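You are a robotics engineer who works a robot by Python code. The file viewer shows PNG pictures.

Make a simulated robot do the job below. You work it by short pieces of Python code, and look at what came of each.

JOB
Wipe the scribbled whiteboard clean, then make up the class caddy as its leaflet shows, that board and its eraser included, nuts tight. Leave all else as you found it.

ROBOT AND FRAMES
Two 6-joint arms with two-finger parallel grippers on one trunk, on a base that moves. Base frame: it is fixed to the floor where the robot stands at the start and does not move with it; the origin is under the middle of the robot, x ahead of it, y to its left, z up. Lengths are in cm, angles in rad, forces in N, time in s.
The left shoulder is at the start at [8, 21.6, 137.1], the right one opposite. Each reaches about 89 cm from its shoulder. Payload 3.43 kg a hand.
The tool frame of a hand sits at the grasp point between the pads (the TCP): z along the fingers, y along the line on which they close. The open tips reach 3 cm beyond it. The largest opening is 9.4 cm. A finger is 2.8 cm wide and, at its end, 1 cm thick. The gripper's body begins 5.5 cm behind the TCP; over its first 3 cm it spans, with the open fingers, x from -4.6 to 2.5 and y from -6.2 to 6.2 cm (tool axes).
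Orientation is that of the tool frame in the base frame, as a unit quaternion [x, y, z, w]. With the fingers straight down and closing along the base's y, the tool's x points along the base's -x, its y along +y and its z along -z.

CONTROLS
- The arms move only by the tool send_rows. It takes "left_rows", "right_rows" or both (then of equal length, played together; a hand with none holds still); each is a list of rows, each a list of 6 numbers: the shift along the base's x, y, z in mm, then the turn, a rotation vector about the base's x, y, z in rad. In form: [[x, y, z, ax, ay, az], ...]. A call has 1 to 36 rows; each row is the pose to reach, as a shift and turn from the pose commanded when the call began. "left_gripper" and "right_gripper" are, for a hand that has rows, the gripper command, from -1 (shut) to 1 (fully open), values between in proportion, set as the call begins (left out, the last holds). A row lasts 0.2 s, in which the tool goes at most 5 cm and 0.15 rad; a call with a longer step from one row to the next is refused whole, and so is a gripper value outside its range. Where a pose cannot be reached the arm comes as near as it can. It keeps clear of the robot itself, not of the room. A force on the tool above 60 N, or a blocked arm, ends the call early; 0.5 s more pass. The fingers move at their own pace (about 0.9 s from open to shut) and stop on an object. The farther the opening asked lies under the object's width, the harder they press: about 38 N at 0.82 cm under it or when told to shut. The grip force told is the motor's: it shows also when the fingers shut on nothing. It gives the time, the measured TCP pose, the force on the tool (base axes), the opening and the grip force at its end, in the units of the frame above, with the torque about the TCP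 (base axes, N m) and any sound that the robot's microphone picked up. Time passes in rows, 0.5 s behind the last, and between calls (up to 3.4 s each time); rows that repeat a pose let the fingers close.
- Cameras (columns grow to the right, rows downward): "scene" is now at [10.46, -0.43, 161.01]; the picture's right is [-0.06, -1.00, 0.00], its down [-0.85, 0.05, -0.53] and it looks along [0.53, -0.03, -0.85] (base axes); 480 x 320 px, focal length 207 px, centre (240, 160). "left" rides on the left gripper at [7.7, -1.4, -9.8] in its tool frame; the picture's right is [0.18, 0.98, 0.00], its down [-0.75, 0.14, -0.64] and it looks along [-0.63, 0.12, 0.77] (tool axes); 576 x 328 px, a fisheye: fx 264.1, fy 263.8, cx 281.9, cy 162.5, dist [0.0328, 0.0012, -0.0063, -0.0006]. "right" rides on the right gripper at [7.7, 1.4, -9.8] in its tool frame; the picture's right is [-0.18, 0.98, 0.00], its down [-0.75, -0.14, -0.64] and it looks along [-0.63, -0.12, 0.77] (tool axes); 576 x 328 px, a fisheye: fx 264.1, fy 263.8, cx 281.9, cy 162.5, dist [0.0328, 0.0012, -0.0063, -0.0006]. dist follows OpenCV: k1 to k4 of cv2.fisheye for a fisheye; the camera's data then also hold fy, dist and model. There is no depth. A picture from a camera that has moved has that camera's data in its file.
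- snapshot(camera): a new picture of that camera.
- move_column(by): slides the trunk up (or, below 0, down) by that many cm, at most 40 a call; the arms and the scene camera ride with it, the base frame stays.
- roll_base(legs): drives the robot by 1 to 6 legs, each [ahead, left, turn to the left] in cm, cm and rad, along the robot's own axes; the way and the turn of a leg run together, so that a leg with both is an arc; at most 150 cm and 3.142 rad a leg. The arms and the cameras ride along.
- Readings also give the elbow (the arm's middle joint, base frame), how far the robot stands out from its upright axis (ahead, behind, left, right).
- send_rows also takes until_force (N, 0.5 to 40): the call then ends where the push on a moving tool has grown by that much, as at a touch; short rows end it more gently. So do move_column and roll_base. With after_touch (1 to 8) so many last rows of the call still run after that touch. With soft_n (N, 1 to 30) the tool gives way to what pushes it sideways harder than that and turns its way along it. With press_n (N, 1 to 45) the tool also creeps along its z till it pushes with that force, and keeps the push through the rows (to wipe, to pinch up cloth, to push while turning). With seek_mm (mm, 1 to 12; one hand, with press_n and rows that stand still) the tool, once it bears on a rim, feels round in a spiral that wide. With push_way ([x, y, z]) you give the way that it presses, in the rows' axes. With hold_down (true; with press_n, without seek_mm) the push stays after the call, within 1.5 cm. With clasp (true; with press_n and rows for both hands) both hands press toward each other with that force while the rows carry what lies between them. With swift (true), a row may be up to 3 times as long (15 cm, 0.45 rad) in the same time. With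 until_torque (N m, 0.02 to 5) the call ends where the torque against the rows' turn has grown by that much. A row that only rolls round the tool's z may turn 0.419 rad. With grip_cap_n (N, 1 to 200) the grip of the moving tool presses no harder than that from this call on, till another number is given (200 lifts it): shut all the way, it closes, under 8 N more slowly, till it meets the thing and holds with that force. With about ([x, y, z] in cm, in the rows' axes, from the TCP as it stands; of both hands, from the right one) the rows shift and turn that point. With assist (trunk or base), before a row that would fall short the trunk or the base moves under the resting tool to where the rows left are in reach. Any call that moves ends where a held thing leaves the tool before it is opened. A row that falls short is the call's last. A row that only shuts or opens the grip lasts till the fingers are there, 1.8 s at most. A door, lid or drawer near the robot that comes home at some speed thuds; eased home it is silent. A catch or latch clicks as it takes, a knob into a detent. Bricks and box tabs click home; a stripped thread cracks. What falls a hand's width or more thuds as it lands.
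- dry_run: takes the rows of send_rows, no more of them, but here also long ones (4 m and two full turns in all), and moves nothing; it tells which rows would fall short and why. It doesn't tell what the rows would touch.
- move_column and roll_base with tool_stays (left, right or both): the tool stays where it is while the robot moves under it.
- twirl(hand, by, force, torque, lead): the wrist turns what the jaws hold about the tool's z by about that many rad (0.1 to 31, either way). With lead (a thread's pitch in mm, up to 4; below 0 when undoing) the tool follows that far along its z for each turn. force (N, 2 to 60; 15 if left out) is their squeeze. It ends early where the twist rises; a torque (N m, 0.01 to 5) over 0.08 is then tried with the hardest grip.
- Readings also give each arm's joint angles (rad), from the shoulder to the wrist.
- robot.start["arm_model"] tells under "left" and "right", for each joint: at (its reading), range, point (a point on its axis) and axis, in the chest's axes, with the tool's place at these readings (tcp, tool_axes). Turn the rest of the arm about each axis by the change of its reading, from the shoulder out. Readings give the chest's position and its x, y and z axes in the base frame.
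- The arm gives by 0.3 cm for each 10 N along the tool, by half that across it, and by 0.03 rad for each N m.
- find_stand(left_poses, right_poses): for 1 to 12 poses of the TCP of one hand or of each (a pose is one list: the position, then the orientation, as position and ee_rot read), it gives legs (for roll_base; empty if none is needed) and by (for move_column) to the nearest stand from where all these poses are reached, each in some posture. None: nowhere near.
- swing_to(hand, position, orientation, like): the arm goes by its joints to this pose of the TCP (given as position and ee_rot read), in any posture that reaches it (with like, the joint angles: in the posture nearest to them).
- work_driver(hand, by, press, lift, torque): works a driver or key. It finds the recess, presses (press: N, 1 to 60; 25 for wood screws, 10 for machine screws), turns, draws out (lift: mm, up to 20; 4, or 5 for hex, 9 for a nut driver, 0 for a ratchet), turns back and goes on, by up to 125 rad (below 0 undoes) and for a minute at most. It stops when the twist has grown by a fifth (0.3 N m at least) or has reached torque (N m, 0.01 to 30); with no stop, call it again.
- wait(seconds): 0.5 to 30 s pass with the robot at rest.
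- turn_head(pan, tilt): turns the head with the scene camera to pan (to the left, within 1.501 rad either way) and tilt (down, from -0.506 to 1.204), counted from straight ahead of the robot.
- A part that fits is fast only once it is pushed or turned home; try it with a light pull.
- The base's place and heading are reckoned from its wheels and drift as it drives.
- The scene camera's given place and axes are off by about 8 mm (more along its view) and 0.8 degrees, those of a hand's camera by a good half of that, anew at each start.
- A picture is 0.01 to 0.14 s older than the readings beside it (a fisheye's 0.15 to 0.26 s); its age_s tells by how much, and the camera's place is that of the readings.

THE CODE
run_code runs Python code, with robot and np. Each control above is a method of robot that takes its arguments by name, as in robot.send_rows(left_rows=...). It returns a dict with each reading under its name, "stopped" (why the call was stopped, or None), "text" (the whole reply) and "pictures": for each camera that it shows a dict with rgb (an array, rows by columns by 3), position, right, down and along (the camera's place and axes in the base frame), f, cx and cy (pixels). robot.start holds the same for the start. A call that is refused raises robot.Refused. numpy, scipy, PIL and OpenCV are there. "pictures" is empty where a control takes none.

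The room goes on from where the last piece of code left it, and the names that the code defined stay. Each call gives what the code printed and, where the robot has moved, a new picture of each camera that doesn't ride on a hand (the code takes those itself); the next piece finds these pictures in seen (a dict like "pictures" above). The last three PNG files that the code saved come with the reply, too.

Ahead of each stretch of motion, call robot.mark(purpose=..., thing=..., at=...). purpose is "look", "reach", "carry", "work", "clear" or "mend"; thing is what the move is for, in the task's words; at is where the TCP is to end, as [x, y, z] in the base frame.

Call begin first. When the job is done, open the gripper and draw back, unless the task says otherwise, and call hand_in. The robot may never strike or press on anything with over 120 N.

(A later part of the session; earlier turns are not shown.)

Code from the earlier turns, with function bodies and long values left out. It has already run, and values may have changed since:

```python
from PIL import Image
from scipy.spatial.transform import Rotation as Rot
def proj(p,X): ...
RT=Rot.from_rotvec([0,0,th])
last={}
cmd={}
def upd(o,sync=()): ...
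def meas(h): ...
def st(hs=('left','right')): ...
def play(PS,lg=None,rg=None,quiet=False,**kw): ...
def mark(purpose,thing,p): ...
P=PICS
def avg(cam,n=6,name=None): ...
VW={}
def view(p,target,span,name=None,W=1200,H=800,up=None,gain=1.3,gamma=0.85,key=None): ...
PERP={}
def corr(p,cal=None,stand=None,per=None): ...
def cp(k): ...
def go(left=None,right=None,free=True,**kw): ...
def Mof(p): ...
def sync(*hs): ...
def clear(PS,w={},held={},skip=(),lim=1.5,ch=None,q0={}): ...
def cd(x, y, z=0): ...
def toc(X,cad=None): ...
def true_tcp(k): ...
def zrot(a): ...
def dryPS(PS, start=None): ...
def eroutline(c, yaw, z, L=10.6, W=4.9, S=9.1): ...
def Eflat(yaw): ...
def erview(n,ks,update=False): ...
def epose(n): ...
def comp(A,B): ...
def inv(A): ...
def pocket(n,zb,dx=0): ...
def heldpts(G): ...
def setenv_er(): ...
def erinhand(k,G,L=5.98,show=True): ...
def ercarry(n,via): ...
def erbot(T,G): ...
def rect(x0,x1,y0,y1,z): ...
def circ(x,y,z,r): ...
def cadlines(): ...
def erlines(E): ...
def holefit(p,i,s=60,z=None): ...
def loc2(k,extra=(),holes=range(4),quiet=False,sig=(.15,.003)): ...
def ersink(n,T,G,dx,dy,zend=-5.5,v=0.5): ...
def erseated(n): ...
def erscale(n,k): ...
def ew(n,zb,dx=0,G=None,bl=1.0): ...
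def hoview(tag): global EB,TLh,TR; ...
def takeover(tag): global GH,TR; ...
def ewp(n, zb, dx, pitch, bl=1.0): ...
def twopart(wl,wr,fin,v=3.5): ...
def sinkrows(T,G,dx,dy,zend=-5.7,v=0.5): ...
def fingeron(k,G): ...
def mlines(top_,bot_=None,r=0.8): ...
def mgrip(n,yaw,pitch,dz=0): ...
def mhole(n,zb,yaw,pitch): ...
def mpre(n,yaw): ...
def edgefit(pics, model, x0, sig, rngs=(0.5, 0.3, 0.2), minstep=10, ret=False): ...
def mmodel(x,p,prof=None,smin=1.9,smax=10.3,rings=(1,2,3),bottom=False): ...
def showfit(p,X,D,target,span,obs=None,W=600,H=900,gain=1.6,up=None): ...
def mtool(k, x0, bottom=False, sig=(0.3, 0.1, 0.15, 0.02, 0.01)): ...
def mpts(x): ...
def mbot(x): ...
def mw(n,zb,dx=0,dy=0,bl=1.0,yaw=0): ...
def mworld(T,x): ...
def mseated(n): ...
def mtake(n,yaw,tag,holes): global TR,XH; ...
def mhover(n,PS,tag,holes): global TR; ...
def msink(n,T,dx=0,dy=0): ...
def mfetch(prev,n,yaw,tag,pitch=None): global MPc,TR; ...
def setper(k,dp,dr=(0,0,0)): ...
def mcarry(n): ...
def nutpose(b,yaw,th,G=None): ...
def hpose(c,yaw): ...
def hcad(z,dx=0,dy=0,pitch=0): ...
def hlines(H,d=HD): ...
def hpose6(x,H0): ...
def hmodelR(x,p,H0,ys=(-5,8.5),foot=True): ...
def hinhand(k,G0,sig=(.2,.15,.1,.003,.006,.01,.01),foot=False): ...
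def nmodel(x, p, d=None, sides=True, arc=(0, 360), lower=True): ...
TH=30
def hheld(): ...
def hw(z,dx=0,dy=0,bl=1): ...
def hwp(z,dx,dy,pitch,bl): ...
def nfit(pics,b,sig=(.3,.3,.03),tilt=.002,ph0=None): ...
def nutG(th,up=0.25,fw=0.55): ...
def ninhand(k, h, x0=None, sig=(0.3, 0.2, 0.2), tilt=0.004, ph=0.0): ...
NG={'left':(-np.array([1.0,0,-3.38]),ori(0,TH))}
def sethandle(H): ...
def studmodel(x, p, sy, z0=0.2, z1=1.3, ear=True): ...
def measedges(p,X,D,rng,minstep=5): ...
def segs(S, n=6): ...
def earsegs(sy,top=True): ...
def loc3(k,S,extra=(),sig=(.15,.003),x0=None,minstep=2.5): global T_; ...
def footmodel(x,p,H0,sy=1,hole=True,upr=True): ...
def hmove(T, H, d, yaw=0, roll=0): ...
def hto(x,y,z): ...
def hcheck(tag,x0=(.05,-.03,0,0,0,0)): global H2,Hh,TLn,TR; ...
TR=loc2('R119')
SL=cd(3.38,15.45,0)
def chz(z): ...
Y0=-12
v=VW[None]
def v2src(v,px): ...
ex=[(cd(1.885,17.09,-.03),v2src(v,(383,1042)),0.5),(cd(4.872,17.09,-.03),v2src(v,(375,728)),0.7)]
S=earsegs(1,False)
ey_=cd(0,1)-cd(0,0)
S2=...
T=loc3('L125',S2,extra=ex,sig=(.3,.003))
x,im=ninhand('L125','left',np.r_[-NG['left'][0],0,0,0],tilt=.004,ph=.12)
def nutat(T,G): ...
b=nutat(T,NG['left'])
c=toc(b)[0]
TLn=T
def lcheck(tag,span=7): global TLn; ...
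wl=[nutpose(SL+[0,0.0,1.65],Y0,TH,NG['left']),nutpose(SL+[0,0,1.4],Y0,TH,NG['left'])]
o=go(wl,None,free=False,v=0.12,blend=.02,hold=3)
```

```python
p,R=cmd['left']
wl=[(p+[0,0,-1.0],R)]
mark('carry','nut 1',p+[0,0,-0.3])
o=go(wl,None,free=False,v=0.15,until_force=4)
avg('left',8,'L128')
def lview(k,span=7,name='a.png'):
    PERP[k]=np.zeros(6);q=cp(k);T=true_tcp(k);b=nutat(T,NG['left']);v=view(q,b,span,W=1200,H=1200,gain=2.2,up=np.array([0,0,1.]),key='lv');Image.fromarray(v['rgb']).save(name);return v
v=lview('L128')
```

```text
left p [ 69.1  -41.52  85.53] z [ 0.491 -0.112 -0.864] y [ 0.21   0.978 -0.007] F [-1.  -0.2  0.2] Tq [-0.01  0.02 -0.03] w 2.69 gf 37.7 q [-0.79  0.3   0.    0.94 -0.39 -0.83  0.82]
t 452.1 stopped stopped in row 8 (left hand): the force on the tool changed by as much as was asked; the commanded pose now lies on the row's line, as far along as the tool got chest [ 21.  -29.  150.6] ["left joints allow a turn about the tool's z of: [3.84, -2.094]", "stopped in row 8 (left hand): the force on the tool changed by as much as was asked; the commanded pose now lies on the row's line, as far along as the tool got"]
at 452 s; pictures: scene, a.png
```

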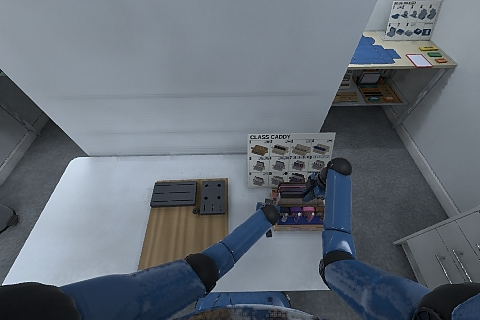

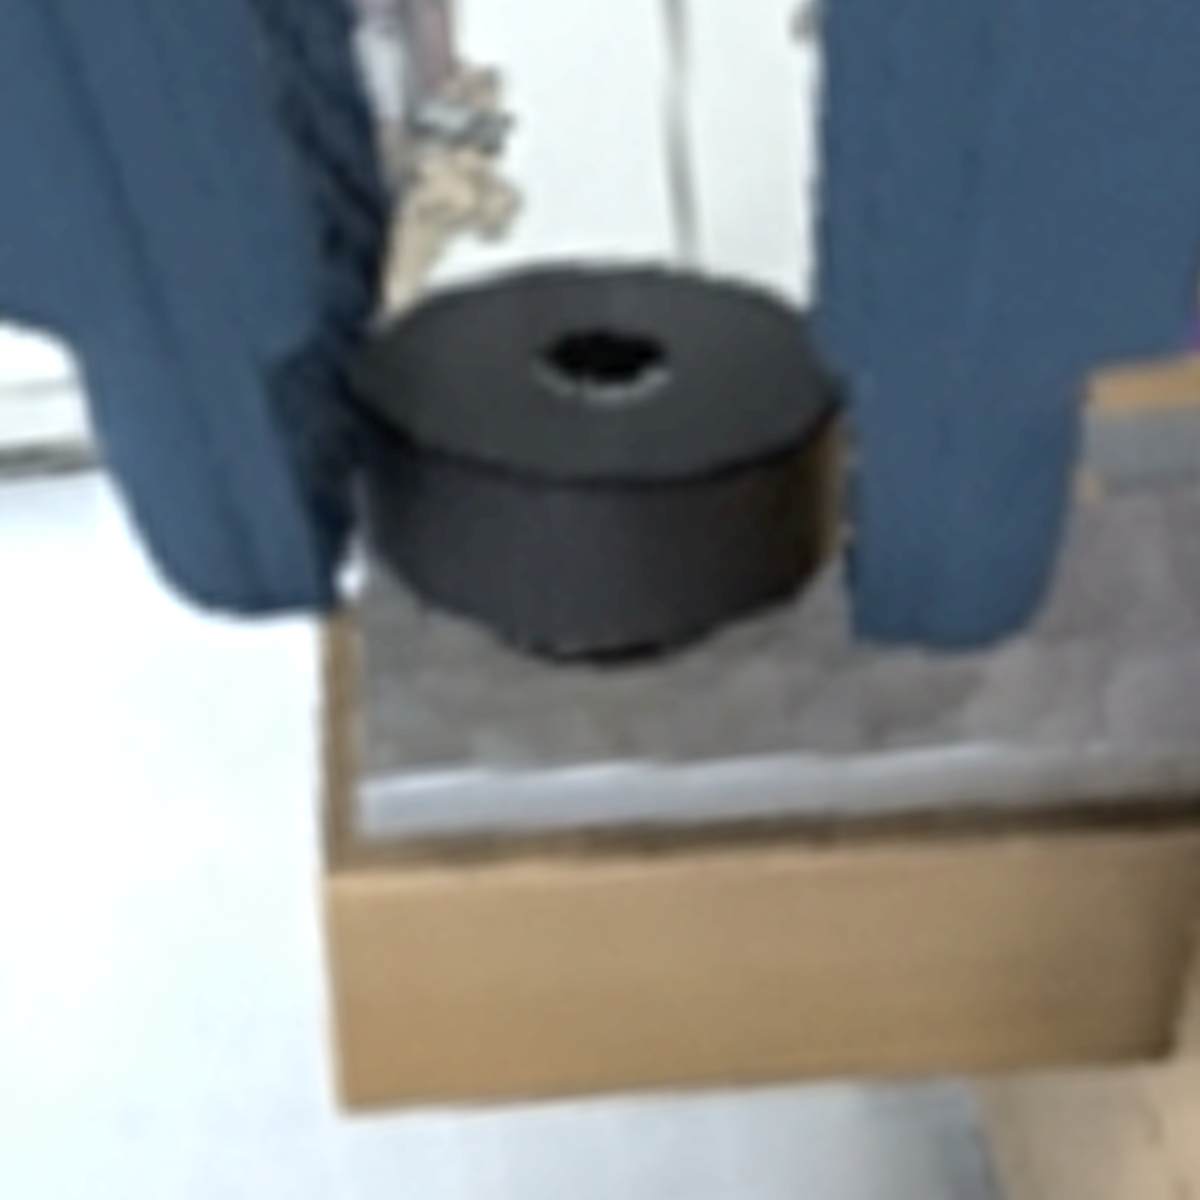

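```python
v5=view(cp('L125'),cd(3.38,15.45,1.5),7,W=1200,H=1200,gain=2.2,up=np.array([0,0,1.]),key='v5')
def rayx(v,px,x=1.885):
    d=v['along']+(px[0]-v['cx'])/v['f']*v['right']+(px[1]-v['cy'])/v['f']*v['down'];a=toc(v['position'])[0];b=toc(v['position']+d)[0]-a;return a+b*(x-a[0])/b[0]
E=[rayx(v5,p) for p in ((343,990),(358,1190),(1147,1130))];print(np.round(E,2))
ex=[(cd(*e),v2src(v,p),0.4) for e,p in zip(E,((328,878),(340,1112),(1170,1055)))]
T=loc2('L128',extra=ex,holes=(),sig=(.4,.003));print(T[0],toc(nutat(T,NG['left'])))
Z=(T[1]*NG['left'][1].inv());print('stud in level tool',Z.inv().apply(SL+[0,0,.33]-T[0]).round(2),Z.as_rotvec())
Image.fromarray(P['L128']['rgb']).resize((1728,984),Image.BICUBIC).save('b.png')
```

```text
[[ 1.88 17.04 -0.05]
 [ 1.88 17.05 -1.69]
 [ 1.88 12.21 -1.62]]
L128 pts 5 + 3 med 0.26 near res [[0.2, -0.8], [-0.4, 0.2], [0.0, 0.3]] dpos [ 0.61  0.08 -0.25] drot [-0.001 -0.001  0.003]
[ 69.704 -41.47   85.343] [[ 3.506 15.428  0.667]]
stud in level tool [ 0.92  0.03 -3.77] [-0.008 -0.003 -0.21 ]
at 452 s; pictures: b.png
```

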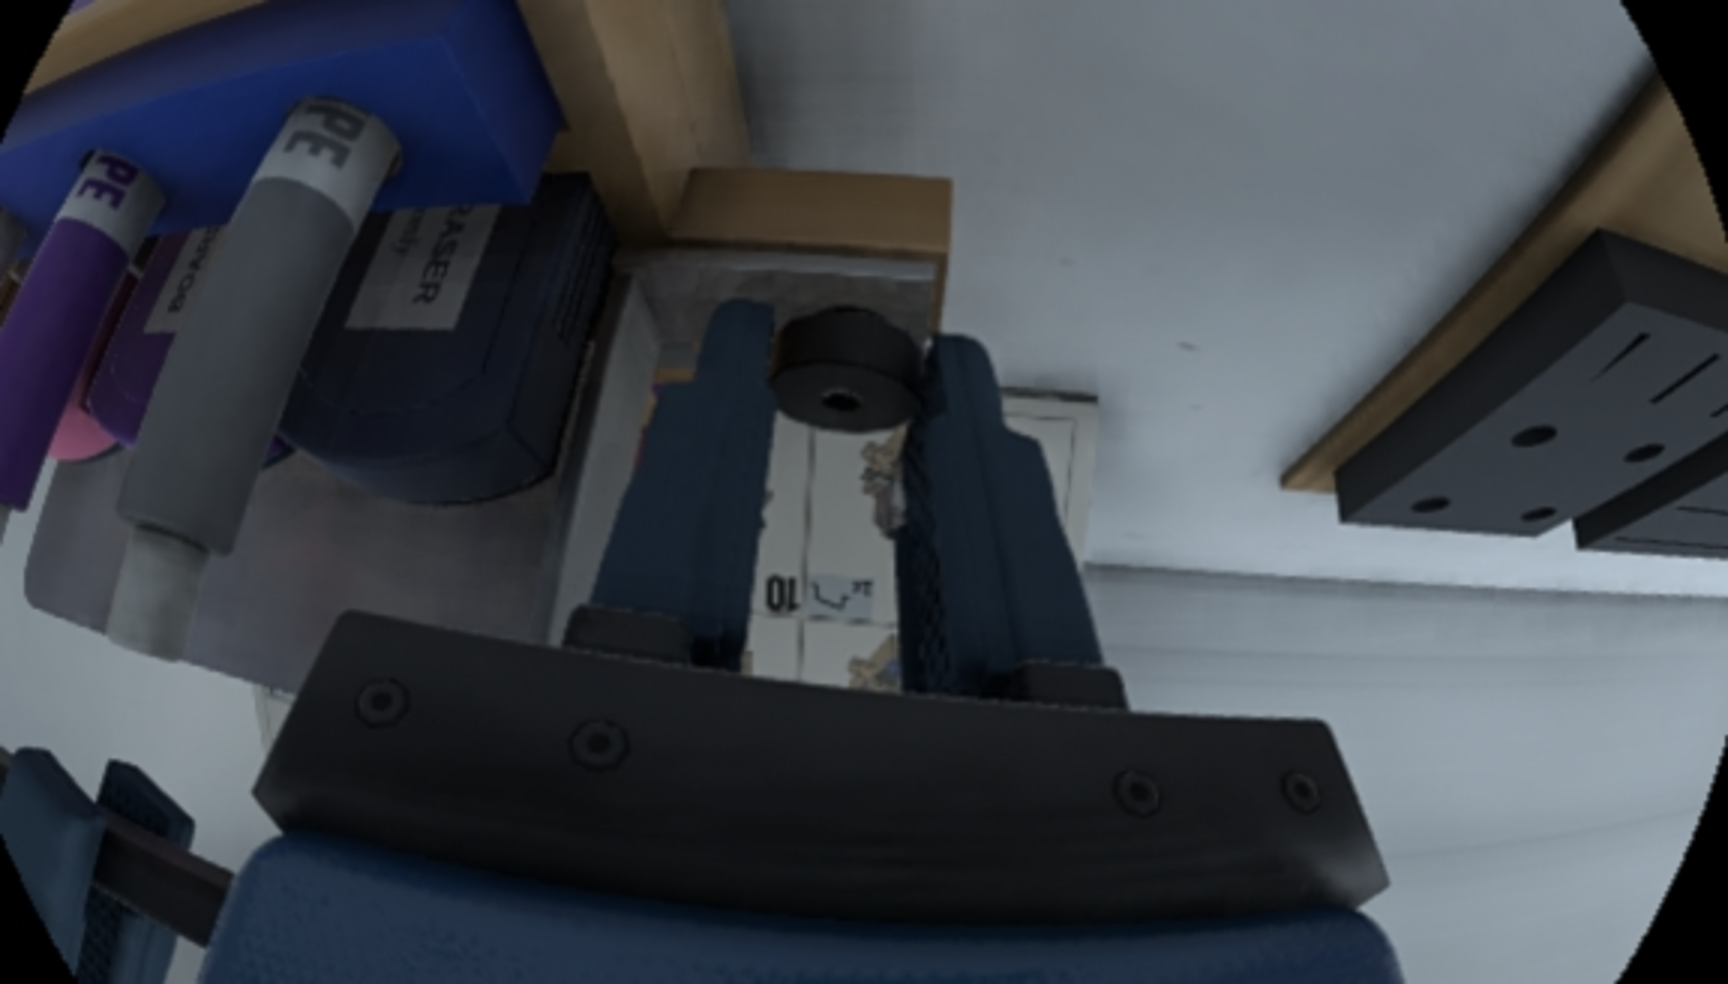

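```python
def arc(T0,A,ang,dz=0,step=.14,ease=True,hold=0):
    n=int(np.ceil(abs(np.radians(ang))/step))+(2 if ease else 0);wt=np.ones(n)
    if ease: wt[0]=wt[-1]=.4;wt[1]=wt[-2]=.8
    s=np.cumsum(wt)/wt.sum();out=[]
    for t in s:
        Z=zrot(ang*t);out.append((A+Z.apply(T0[0]-A)+[0,0,dz*t],Z*T0[1]))
    return out+[out[-1]]*hold
TLn=T;cmd['left']=TLn
A=TLn[0]+Z.apply([0.98,0.02,0])
T0=(TLn[0]+[0,0,-.06],TLn[1])
PS={'left':arc(T0,A,-80,-0.04,step=.12,hold=2)}
clear(PS,skip=('earL','HfL'),lim=1.2);ok=dryPS(PS)
if ok:
    mark('work','nut 1',PS['left'][-1][0]);o=play(PS,until_force=8)
    print({k:o[k] for k in o if 'mean' in k or 'torque' in k})
    avg('left',8,'L129');v=lview('L129',9)
```

```text
16 rows; near: {('left', 'fing', 'HupL'): (1.08, 0)} | IK trouble: [] | q end {'left': [-0.47, 0.5, 0.0, 0.6, 0.59, -0.94, -1.42]}
dry: every row is in reach
left p [ 70.18 -40.88  85.31] z [-0.023 -0.505 -0.863] y [ 0.999 -0.034 -0.006] F [0.4 1.3 4.6] Tq [0.04 0.01 0.04] w 2.69 gf 38.0 q [-0.48  0.47  0.    0.67  0.58 -0.97 -1.39]
t 455.5 stopped None chest [ 21.  -29.  150.5] ['left_mean force: [-0.46, 0.71, 4.23]', 'right_mean force: [-0.05, -0.28, -1.03]', "left joints allow a turn about the tool's z of: [1.571, -4.363]"]
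{'left_mean force': [-0.46, 0.71, 4.23], 'left_torque': [0.02, 0.04, 0.04], 'right_mean force': [-0.05, -0.28, -1.03], 'right_torque': [0.01, 0.0, 0.06]}
at 456 s; pictures: scene, a.png
```

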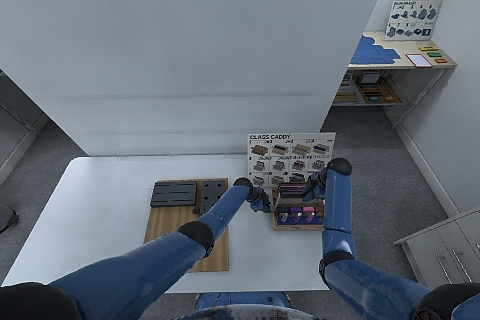

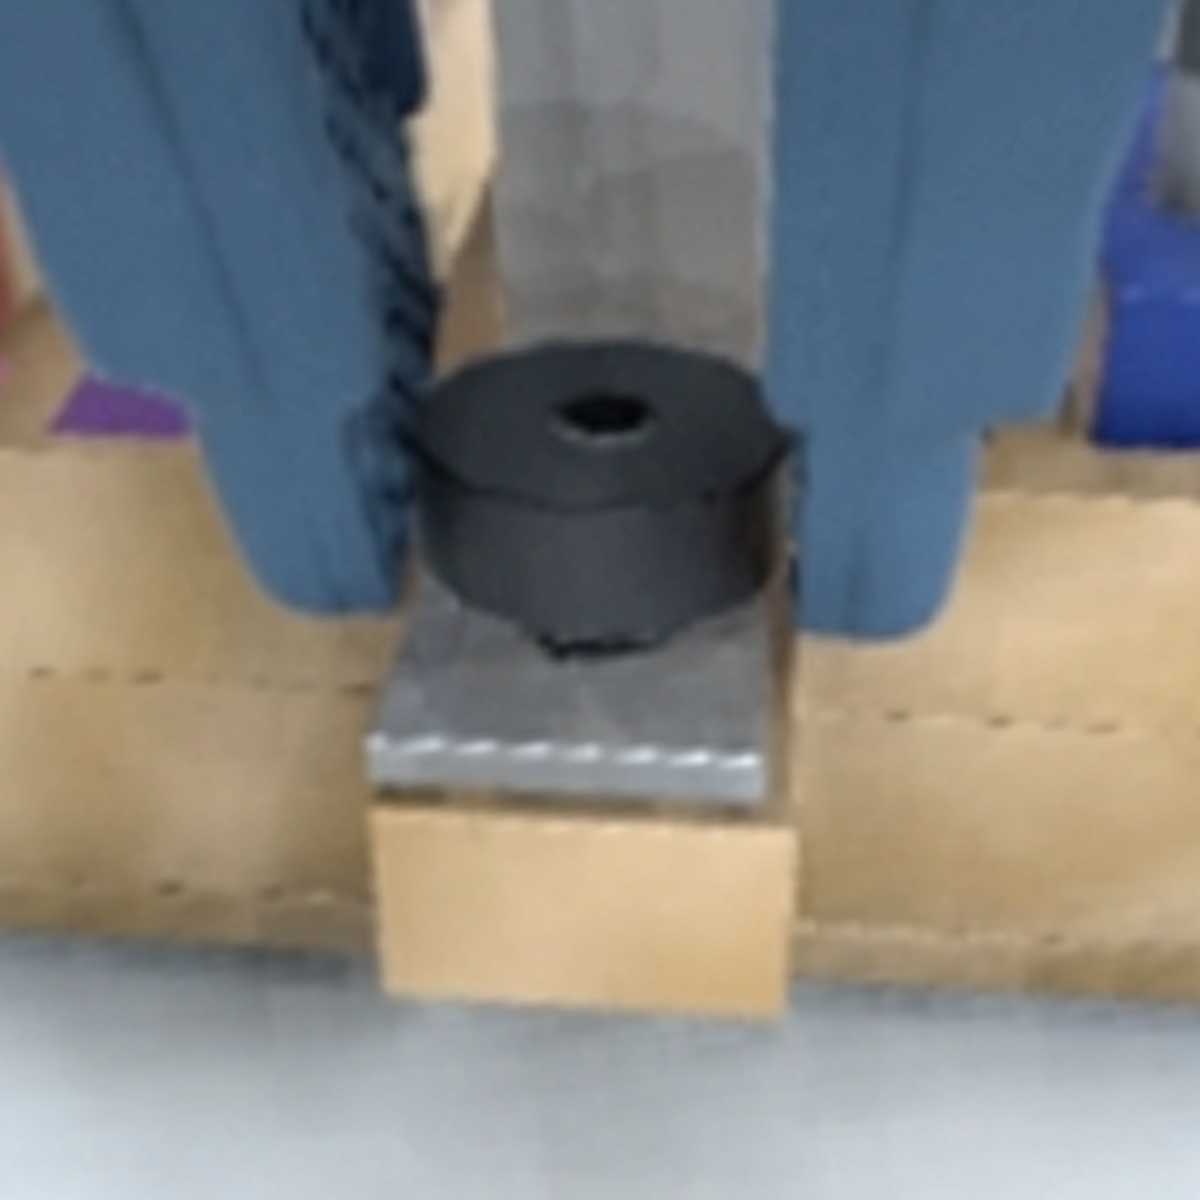

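```python
PS={'left':[cmd['left']]+arc(cmd['left'],A,+82,0.30,step=.14)}
clear(PS,w={'left':3.5},skip=('earL','HfL'),lim=1.0);ok=dryPS(PS)
if ok:
    mark('work','nut 1',PS['left'][-1][0]);t0=last['time'];o=play(PS,lg=3.5);print(len(PS['left']),o['time']-t0)
    avg('left',8,'L130');v=lview('L130',9,'b.png')
    o=robot.move_column(by=-7.3,tool_stays='both',until_force=10);upd(o);st()
    avg('left',8,'L131');v=lview('L131',9,'a.png')
```

```text
14 rows; near: {('left', 'fing', 'HupL'): (0.66, 13), ('left', 'body', 'HupL'): (0.96, 13)} | IK trouble: [] | q end {'left': [-0.79, 0.33, 0.0, 0.9, -0.41, -0.83, 0.86]}
dry: every row is in reach
left p [ 69.17 -41.56  85.61] z [ 0.496 -0.089 -0.864] y [ 0.173  0.985 -0.002] F [0.3 0.4 0.1] Tq [ 0.02 -0.04 -0.01] w 3.49 gf 0.0 q [-0.8   0.31  0.    0.93 -0.42 -0.85  0.87]
t 459.4 stopped None chest [ 21.  -29.  150.4] ["left joints allow a turn about the tool's z of: [3.84, -2.094]"]
14 3.8999999999999773
left p [ 69.17 -41.58  85.62] z [ 0.496 -0.091 -0.864] y [ 0.173  0.985 -0.004] F [ 0.6 -0.5  0.5] Tq [ 0.    0.   -0.04] w 3.49 gf 0.0 q [-0.8   0.23  0.    1.28 -0.35 -1.1   0.75]
right p [ 69.85 -57.63  96.35] z [ 0.004  0.262 -0.965] y [-0.999  0.033  0.005] F [-1.   0.9 -1.2] Tq [0.05 0.05 0.02] w 1.72 gf 38.3 q [ 0.26  0.23  0.    1.68  0.28 -1.97 -1.72]
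t 464.4 stopped None chest [ 21.1 -29.1 143.4] []
at 464 s; pictures: scene, b.png, a.png
```

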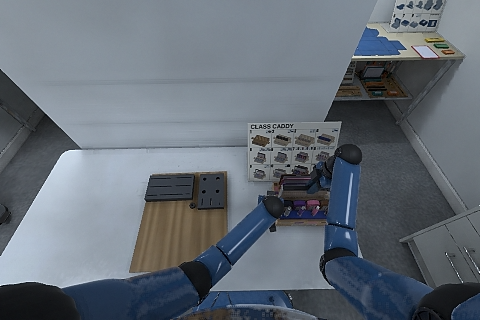

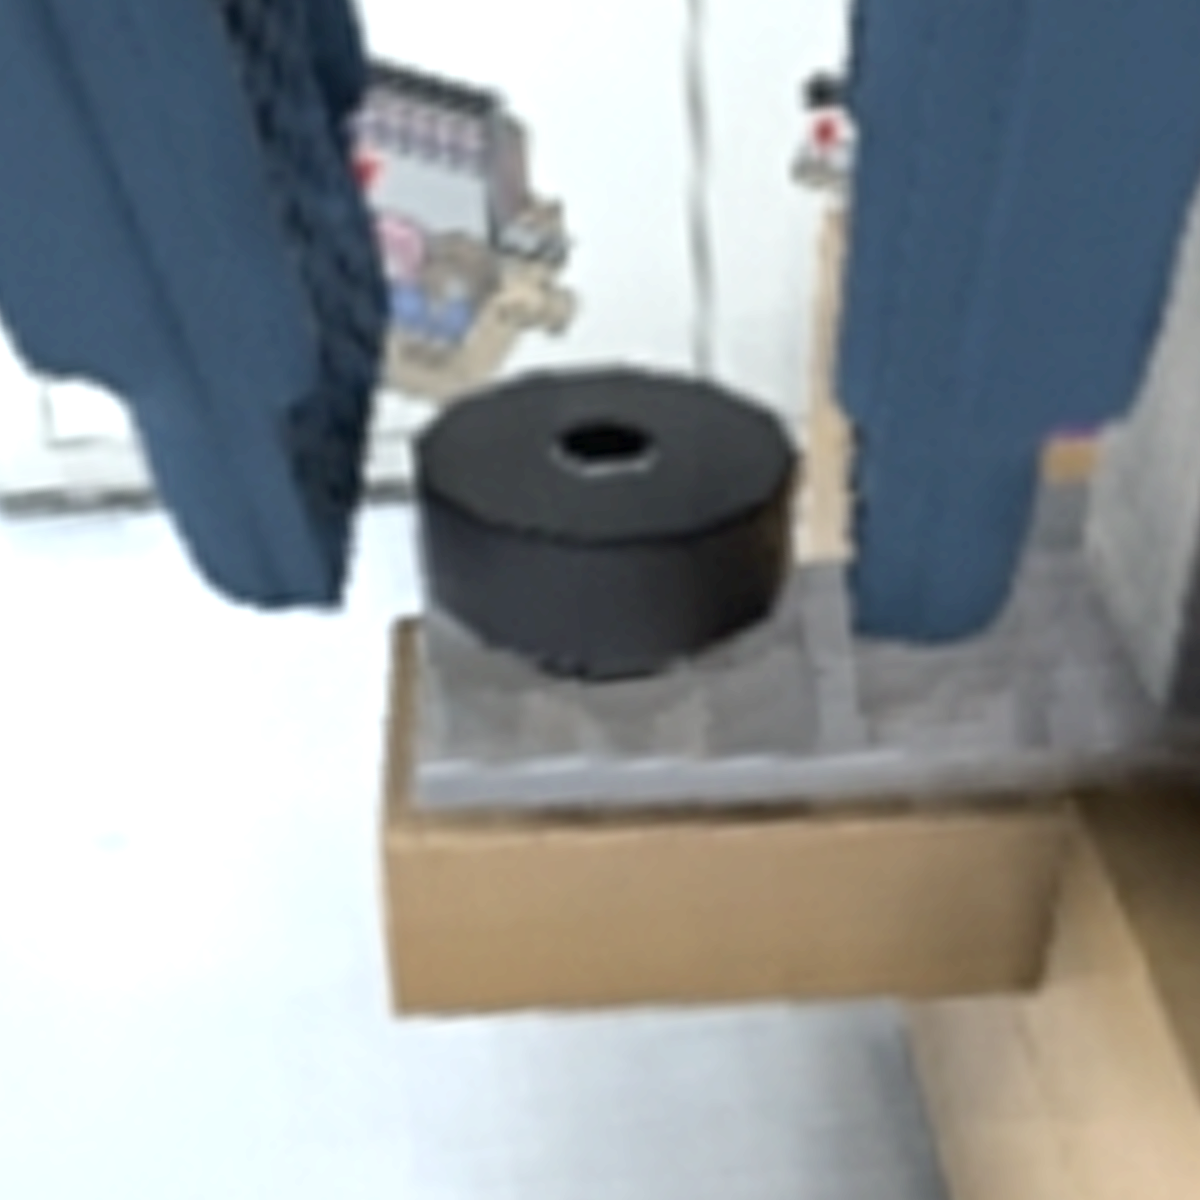

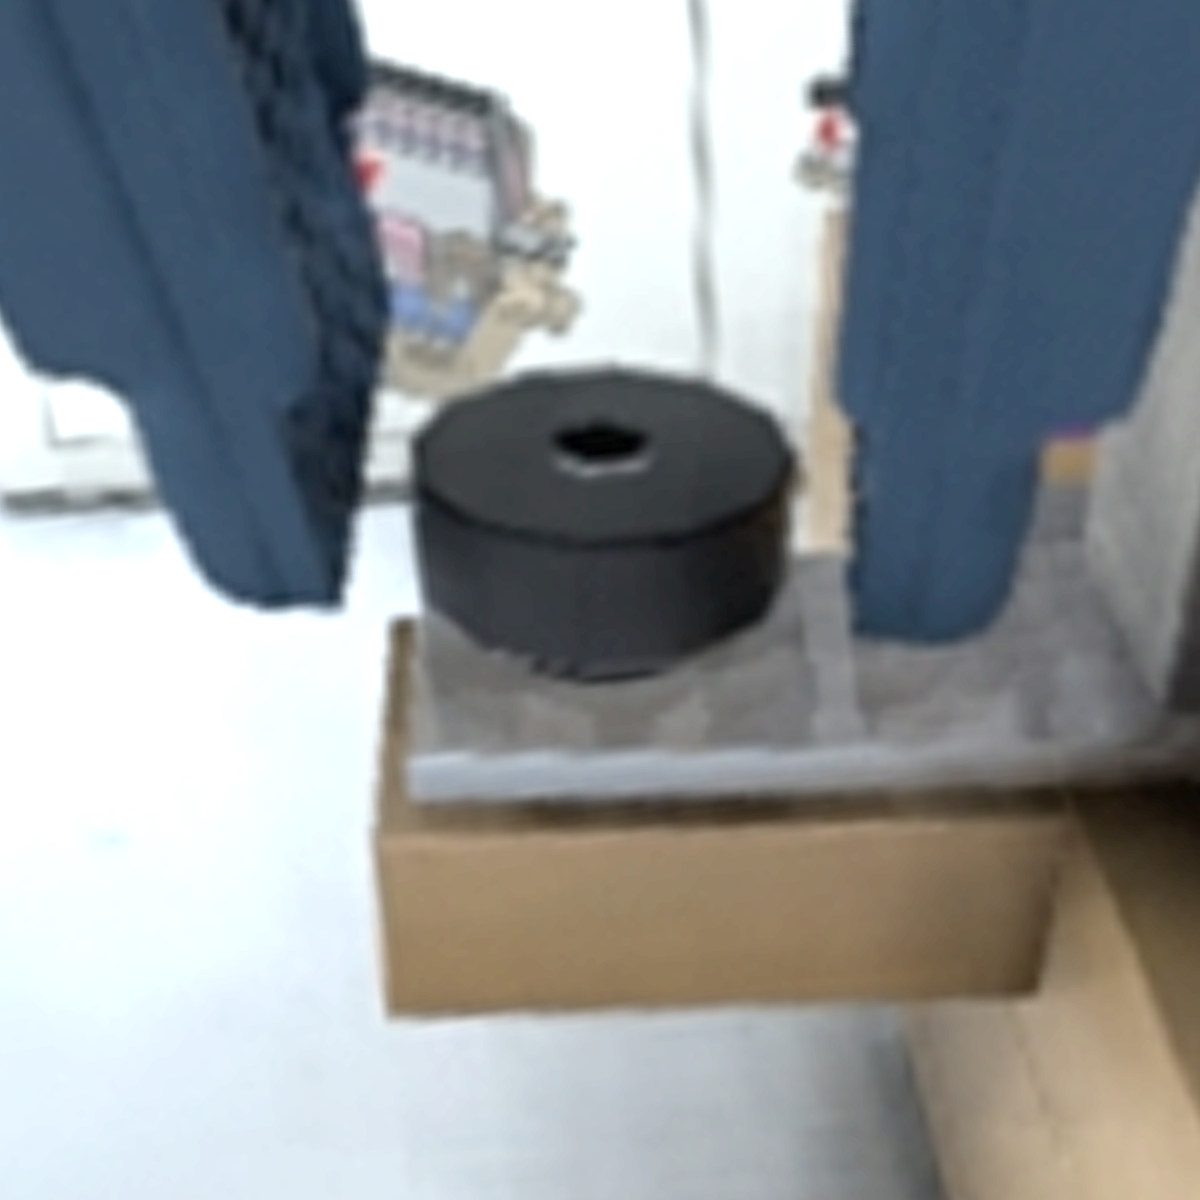

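```python
sync('right');TL0=cmd['left']
pl=[TL0]+arc((TL0[0]+[0,0,-.02],TL0[1]),A,-120,-0.08,step=.145,hold=0)
pr=[(cmd['right'][0]+[0,0,-min(0.22,0.075*i)],cmd['right'][1]) for i in range(len(pl))]
PS={'left':pl,'right':pr}
clear(PS,skip=('earL','HfL','Hbar'),lim=1.0);ok=dryPS(PS)
if ok:
    mark('work','nut 1',PS['left'][-1][0]);t0=last['time'];o=play(PS,lg=0,until_torque=0.35);print(len(PS['left']),o['time']-t0)
    avg('left',8,'L132');v=lview('L132',9,'a.png')
```

```text
18 rows; near: {('left', 'fing', 'HupL'): (0.67, 0), ('left', 'body', 'HupL'): (0.96, 0)} | IK trouble: [] | q end {'left': [-0.45, 0.71, 0.0, 0.48, 0.53, -1.35, -1.94], 'right': [0.26, 0.23, 0.0, 1.67, 0.28, -1.96, -1.72]}
dry: every row is in reach
left p [ 70.74 -41.07  85.45] z [-0.324 -0.385 -0.864] y [ 0.766 -0.643 -0.001] F [ 1.9 -4.   0.4] Tq [0.06 0.01 0.03] w 2.62 gf 37.8 q [-0.46  0.67  0.    0.57  0.52 -1.39 -1.92]
right p [ 69.94 -57.64  96.12] z [ 0.003  0.262 -0.965] y [-0.999  0.032  0.005] F [-0.2  1.1  4.2] Tq [0.   0.07 0.06] w 1.72 gf 37.7 q [ 0.26  0.23  0.    1.68  0.28 -1.97 -1.72]
t 468.9 stopped None chest [ 21.1 -29.1 143.4] ["left joints allow a turn about the tool's z of: [1.047, -4.887]", "right joints allow a turn about the tool's z of: [4.712, -1.222]"]
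18 4.5
at 469 s; pictures: scene, a.png
```

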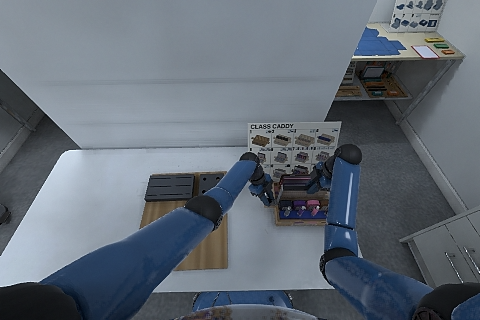

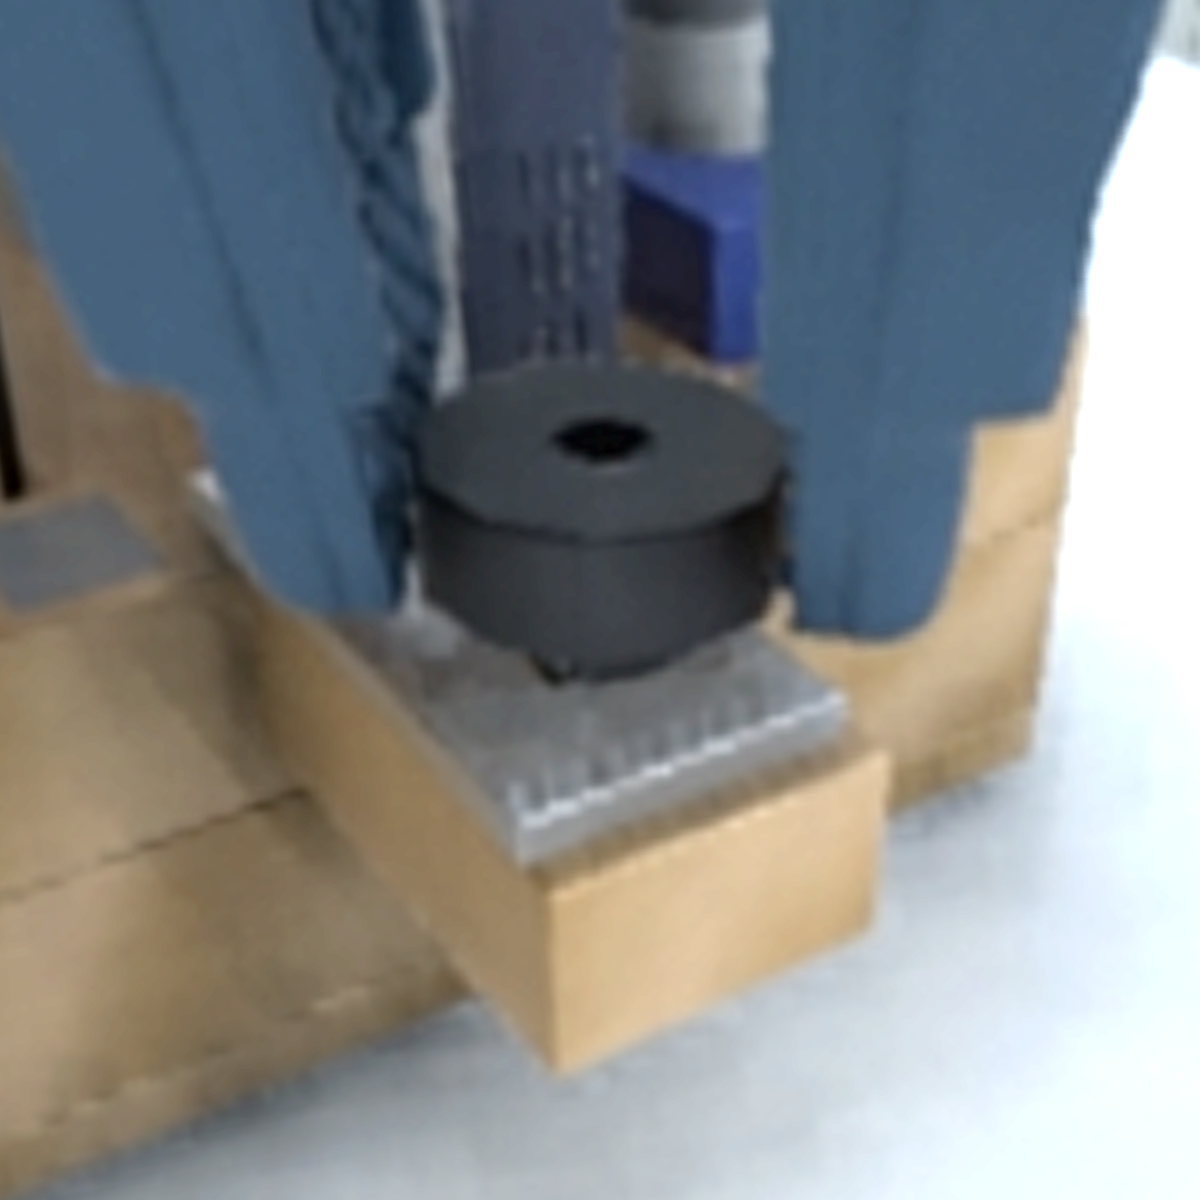

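```python
SK={'left':dict(T0=TL0,A=A,ang=-120,fix=np.array([0.03,-0.06,0]),n=2,thing='nut 1')}
def stroke_poses(h,dz=-0.07,step=.145):
    s=SK[h];ps=arc(s['T0'],s['A'],s['ang'],dz,step=step);n=len(ps)
    return [(p+s['fix']*((i+1)/n)**2,R) for i,(p,R) in enumerate(ps)]
def back(h,dz=0,w=3.5,quiet=True):
    # open, swing back to the stroke's start
    s=SK[h];s['T0']=(s['T0'][0]+[0,0,dz],s['T0'][1]);p,R=cmd[h];ang=np.degrees((s['T0'][1]*R.inv()).as_rotvec()[2]);ps=arc((p,R),s['A'],ang,0,step=.145);n=len(ps)
    dp=s['T0'][0]-ps[-1][0];dr=(s['T0'][1]*ps[-1][1].inv()).as_rotvec()
    ps=[(a+dp*(i+1)/n,Rot.from_rotvec(dr*(i+1)/n)*b) for i,(a,b) in enumerate(ps)]
    mark('work',s['thing'],ps[-1][0]);return play({h:[cmd[h]]+ps},quiet=quiet,**{h[0]+'g':w})
def fwd(h,tq=0.3,dz=-0.07,step=.145):
    s=SK[h];ps=stroke_poses(h,dz,step);mark('work',s['thing'],ps[-1][0]);o=play({h:[cmd[h]]+ps},quiet=True,until_torque=tq,**{h[0]+'g':0});s['n']+=1
    oh='right' if h=='left' else 'left';turned=np.degrees((meas(h)[1]*s['T0'][1].inv()).as_rotvec()[2])
    print(s['n'],'turned',round(turned),'F',RT.inv().apply(o[h+'_wrist_force']).round(1),'Tq',RT.inv().apply(o[h+'_torque']).round(2),'w',o[h+'_gripper_width'],'other F',RT.inv().apply(o[oh+'_wrist_force']).round(1),'z',round(o[h+'_position'][2],2),'t',o['time'],'| stop:',o['stopped'],[l for l in o['text'].split('\n') if 'sound' in l or 'heard' in l])
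    return o
ims=[]
for i in range(3):
    o=back('left',-0.015)
    if o['stopped']: print(o['text']);break
    if i==0: avg('left',6,'L133')
    o=fwd('left')
    if o['stopped']: break
avg('left',8,'L134');v=lview('L134',9,'a.png')
```

```text
3 turned -120 F [-0.9 -0.5  5.6] Tq [-0.14 -0.02  0.  ] w 2.59 other F [-0.2 -0.1  3.3] z 85.63 t 477.9 | stop: None []
4 turned -120 F [ 0.8 -1.2  3.4] Tq [ 0.01 -0.01  0.03] w 2.66 other F [1.1 0.7 2.6] z 85.62 t 487.2 | stop: None []
5 turned -120 F [ 0.5 -1.9  2.4] Tq [-0.05  0.12  0.02] w 2.63 other F [0.1 1.5 5. ] z 85.64 t 496.7 | stop: None []
at 497 s; pictures: scene, a.png
```

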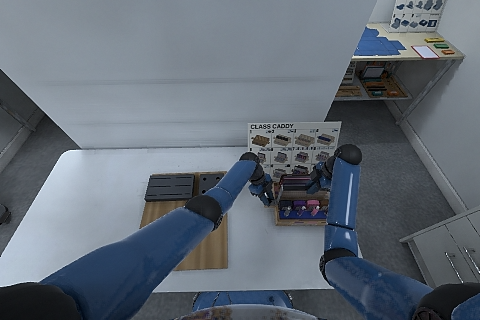

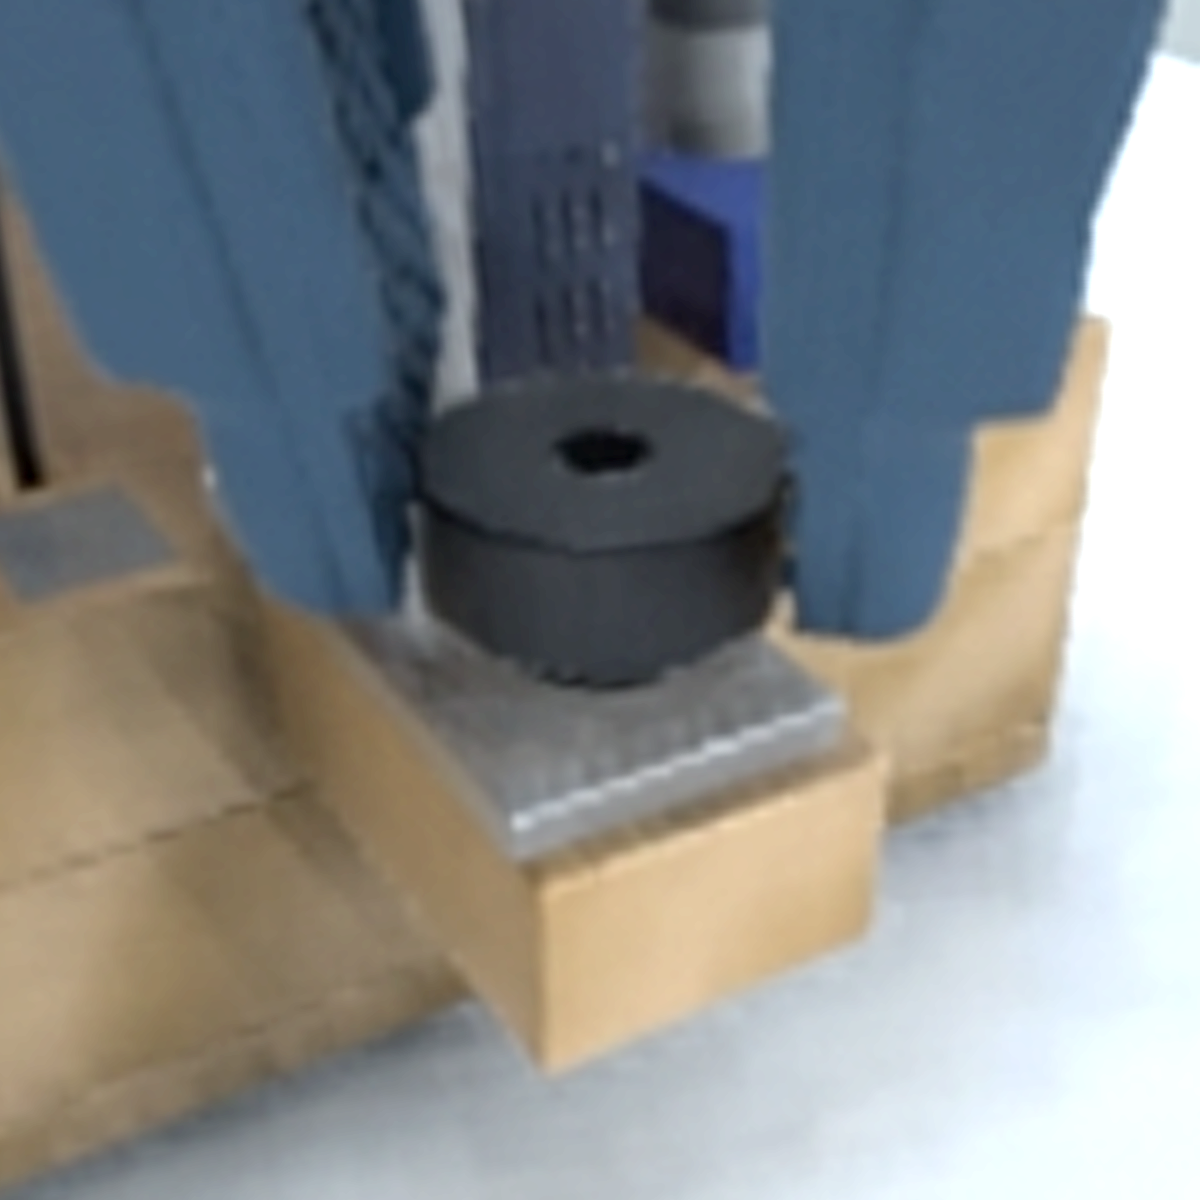

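```python
st()
avg('right',6,'R134');T=loc2('R134');print(T[0],TR[0])
a=np.hstack([P['R124']['rgb'],P['R134']['rgb']]);b=np.hstack([P['L132']['rgb'],P['L134']['rgb']])
Image.fromarray(np.clip(np.vstack([a,b])*1.5,0,255).astype(np.uint8)).resize((1728,984),Image.BICUBIC).save('a.png')
d=np.abs(P['L132']['rgb'].astype(int)-P['L134']['rgb']).sum(2);d2=np.abs(P['R124']['rgb'].astype(int)-P['R134']['rgb']).sum(2)
Image.fromarray(np.clip(np.vstack([d,d2])*2,0,255).astype(np.uint8)).resize((1152,1312),Image.BICUBIC).save('b.png')
```

```text
left p [ 70.68 -41.01  85.64] z [-0.328 -0.384 -0.863] y [ 0.763 -0.646 -0.003] F [ 0.5 -1.9  2.4] Tq [-0.05  0.12  0.02] w 2.63 gf 37.4 q [-0.46  0.67  0.    0.56  0.52 -1.39 -1.92]
right p [ 69.84 -57.52  96.24] z [ 0.006  0.261 -0.965] y [-0.999  0.032  0.002] F [0.1 1.5 5. ] Tq [-0.04  0.04  0.05] w 1.72 gf 37.8 q [ 0.26  0.23  0.    1.68  0.28 -1.97 -1.72]
t 496.7 stopped None chest [ 21.1 -29.3 143.4] ["left joints allow a turn about the tool's z of: [1.047, -4.887]"]
R134 pts 37 + 0 med 0.16 near res [] dpos [ 0.19  0.14 -0.03] drot [ 0.001 -0.001 -0.001]
[ 70.25  -57.443  96.218] [ 70.24  -57.462  96.202]
at 497 s; pictures: a.png, b.png
```

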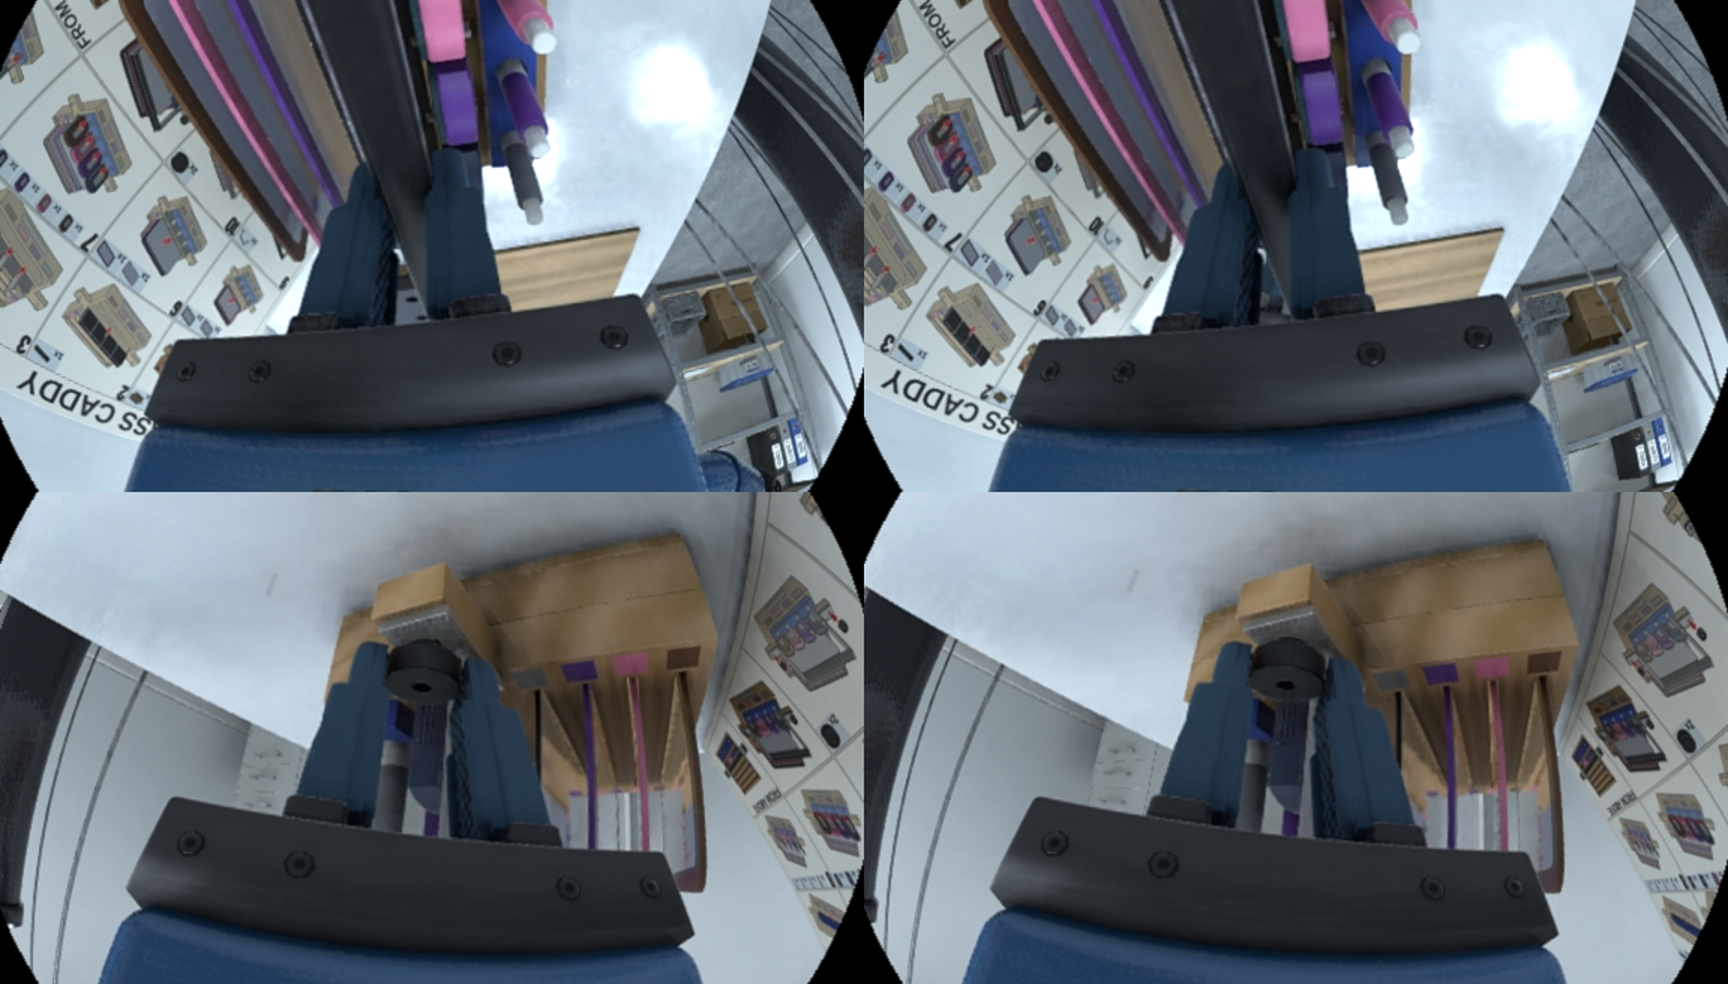

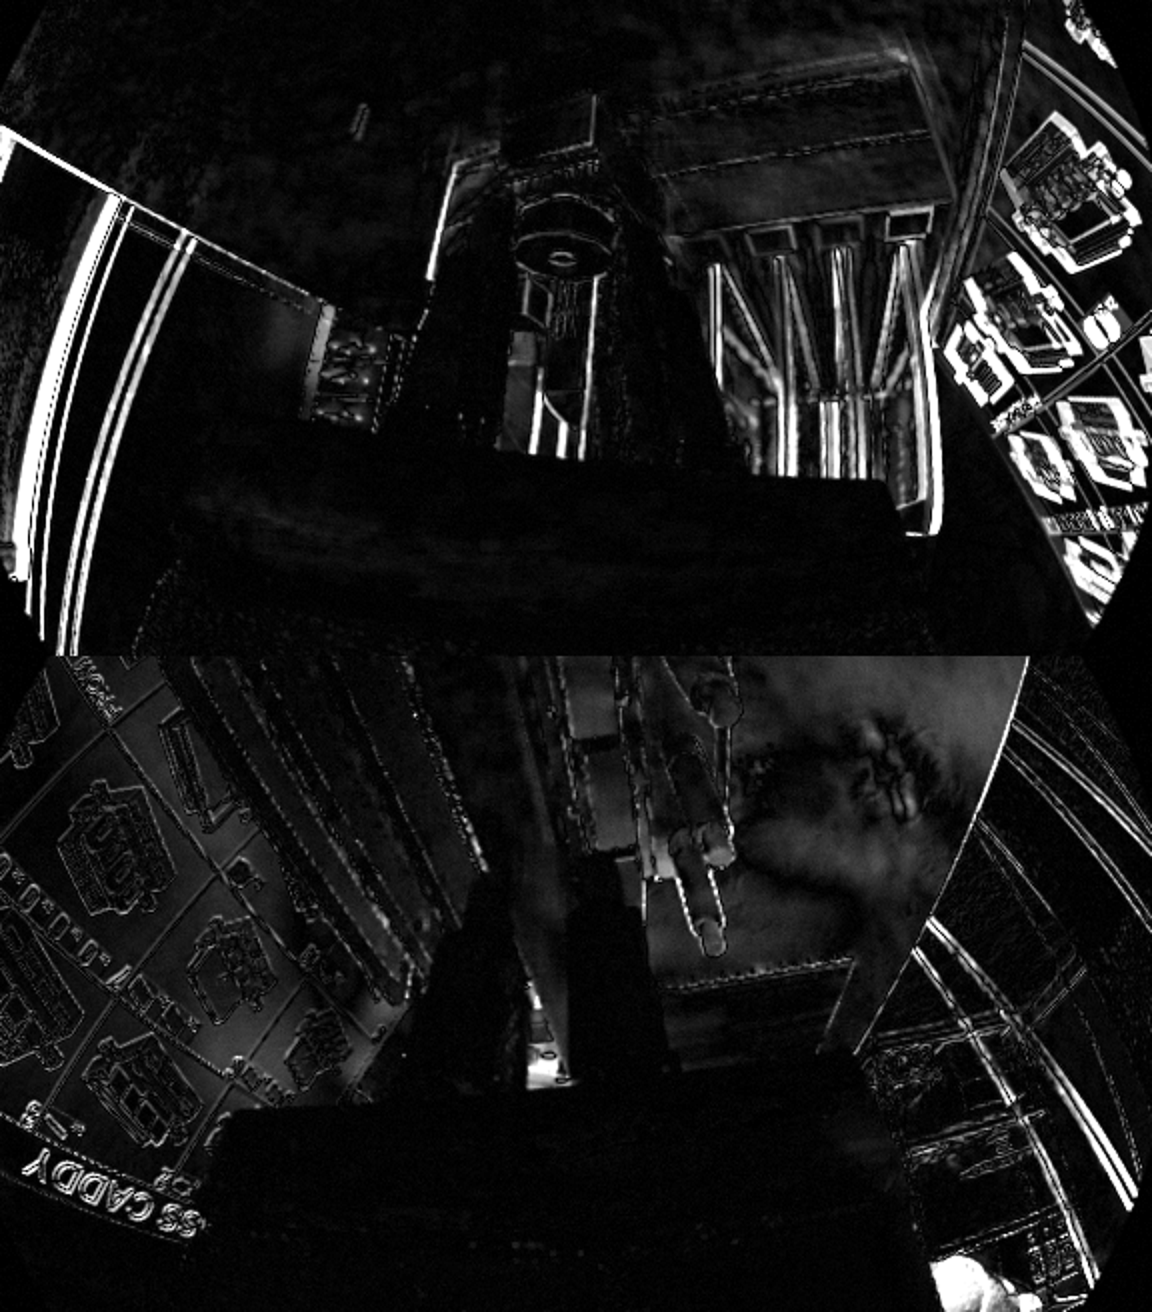

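```python
def fwd(h,tq=0.3,dz=-0.05,step=.145,cap=None):
    s=SK[h];ps=stroke_poses(h,dz,step);mark('work',s['thing'],ps[-1][0]);kw={} if cap is None else dict(grip_cap_n=cap)
    o=play({h:[cmd[h]]+ps},quiet=True,until_torque=tq,**{h[0]+'g':0},**kw);s['n']+=1
    oh='right' if h=='left' else 'left';turned=np.degrees((meas(h)[1]*s['T0'][1].inv()).as_rotvec()[2])
    print(s['n'],'turned',round(turned),'F',RT.inv().apply(o[h+'_wrist_force']).round(1),'Tq',RT.inv().apply(o[h+'_torque']).round(2),'w',o[h+'_gripper_width'],'gf',o[h+'_grip_force'],'other F',RT.inv().apply(o[oh+'_wrist_force']).round(1),'z',round(o[h+'_position'][2],2),'t',o['time'],'| stop:',o['stopped'],[l for l in o['text'].split('\n') if 'sound' in l or 'heard' in l])
    return o
for i in range(5):
    o=back('left',-0.02)
    if o['stopped']: print(o['text']);break
    o=fwd('left',tq=0.18,cap=16)
    if o['stopped'] or abs(RT.inv().apply(o['left_torque'])[2])>0.13: break
avg('left',8,'L135');v=lview('L135',9,'a.png')
```

```text
6 turned -120 F [0.  2.8 1.1] Tq [ 0.03 -0.14 -0.01] w 2.63 gf 13.1 other F [-0.6 -0.4  4.8] z 85.64 t 506.4 | stop: None []
7 turned -120 F [ 3.  -1.3 -0.2] Tq [-0.02 -0.07  0.02] w 2.69 gf 14.4 other F [0.4 0.3 3.7] z 85.46 t 515.4 | stop: None []
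8 turned -120 F [-0.8  0.2  4. ] Tq [-0.08  0.07  0.05] w 2.7 gf 14.8 other F [ 0.1 -0.2  2.4] z 85.5 t 524.5 | stop: None []
9 turned -120 F [0.8 1.5 3.8] Tq [0.09 0.05 0.  ] w 2.61 gf 15.1 other F [0.4 0.1 2.8] z 85.43 t 534.3 | stop: None []
10 turned -120 F [ 2.4 -0.8  0.8] Tq [0.07 0.04 0.04] w 2.68 gf 14.1 other F [-0.8  0.   3.3] z 85.34 t 544.1 | stop: None []
at 544 s; pictures: scene, a.png
```

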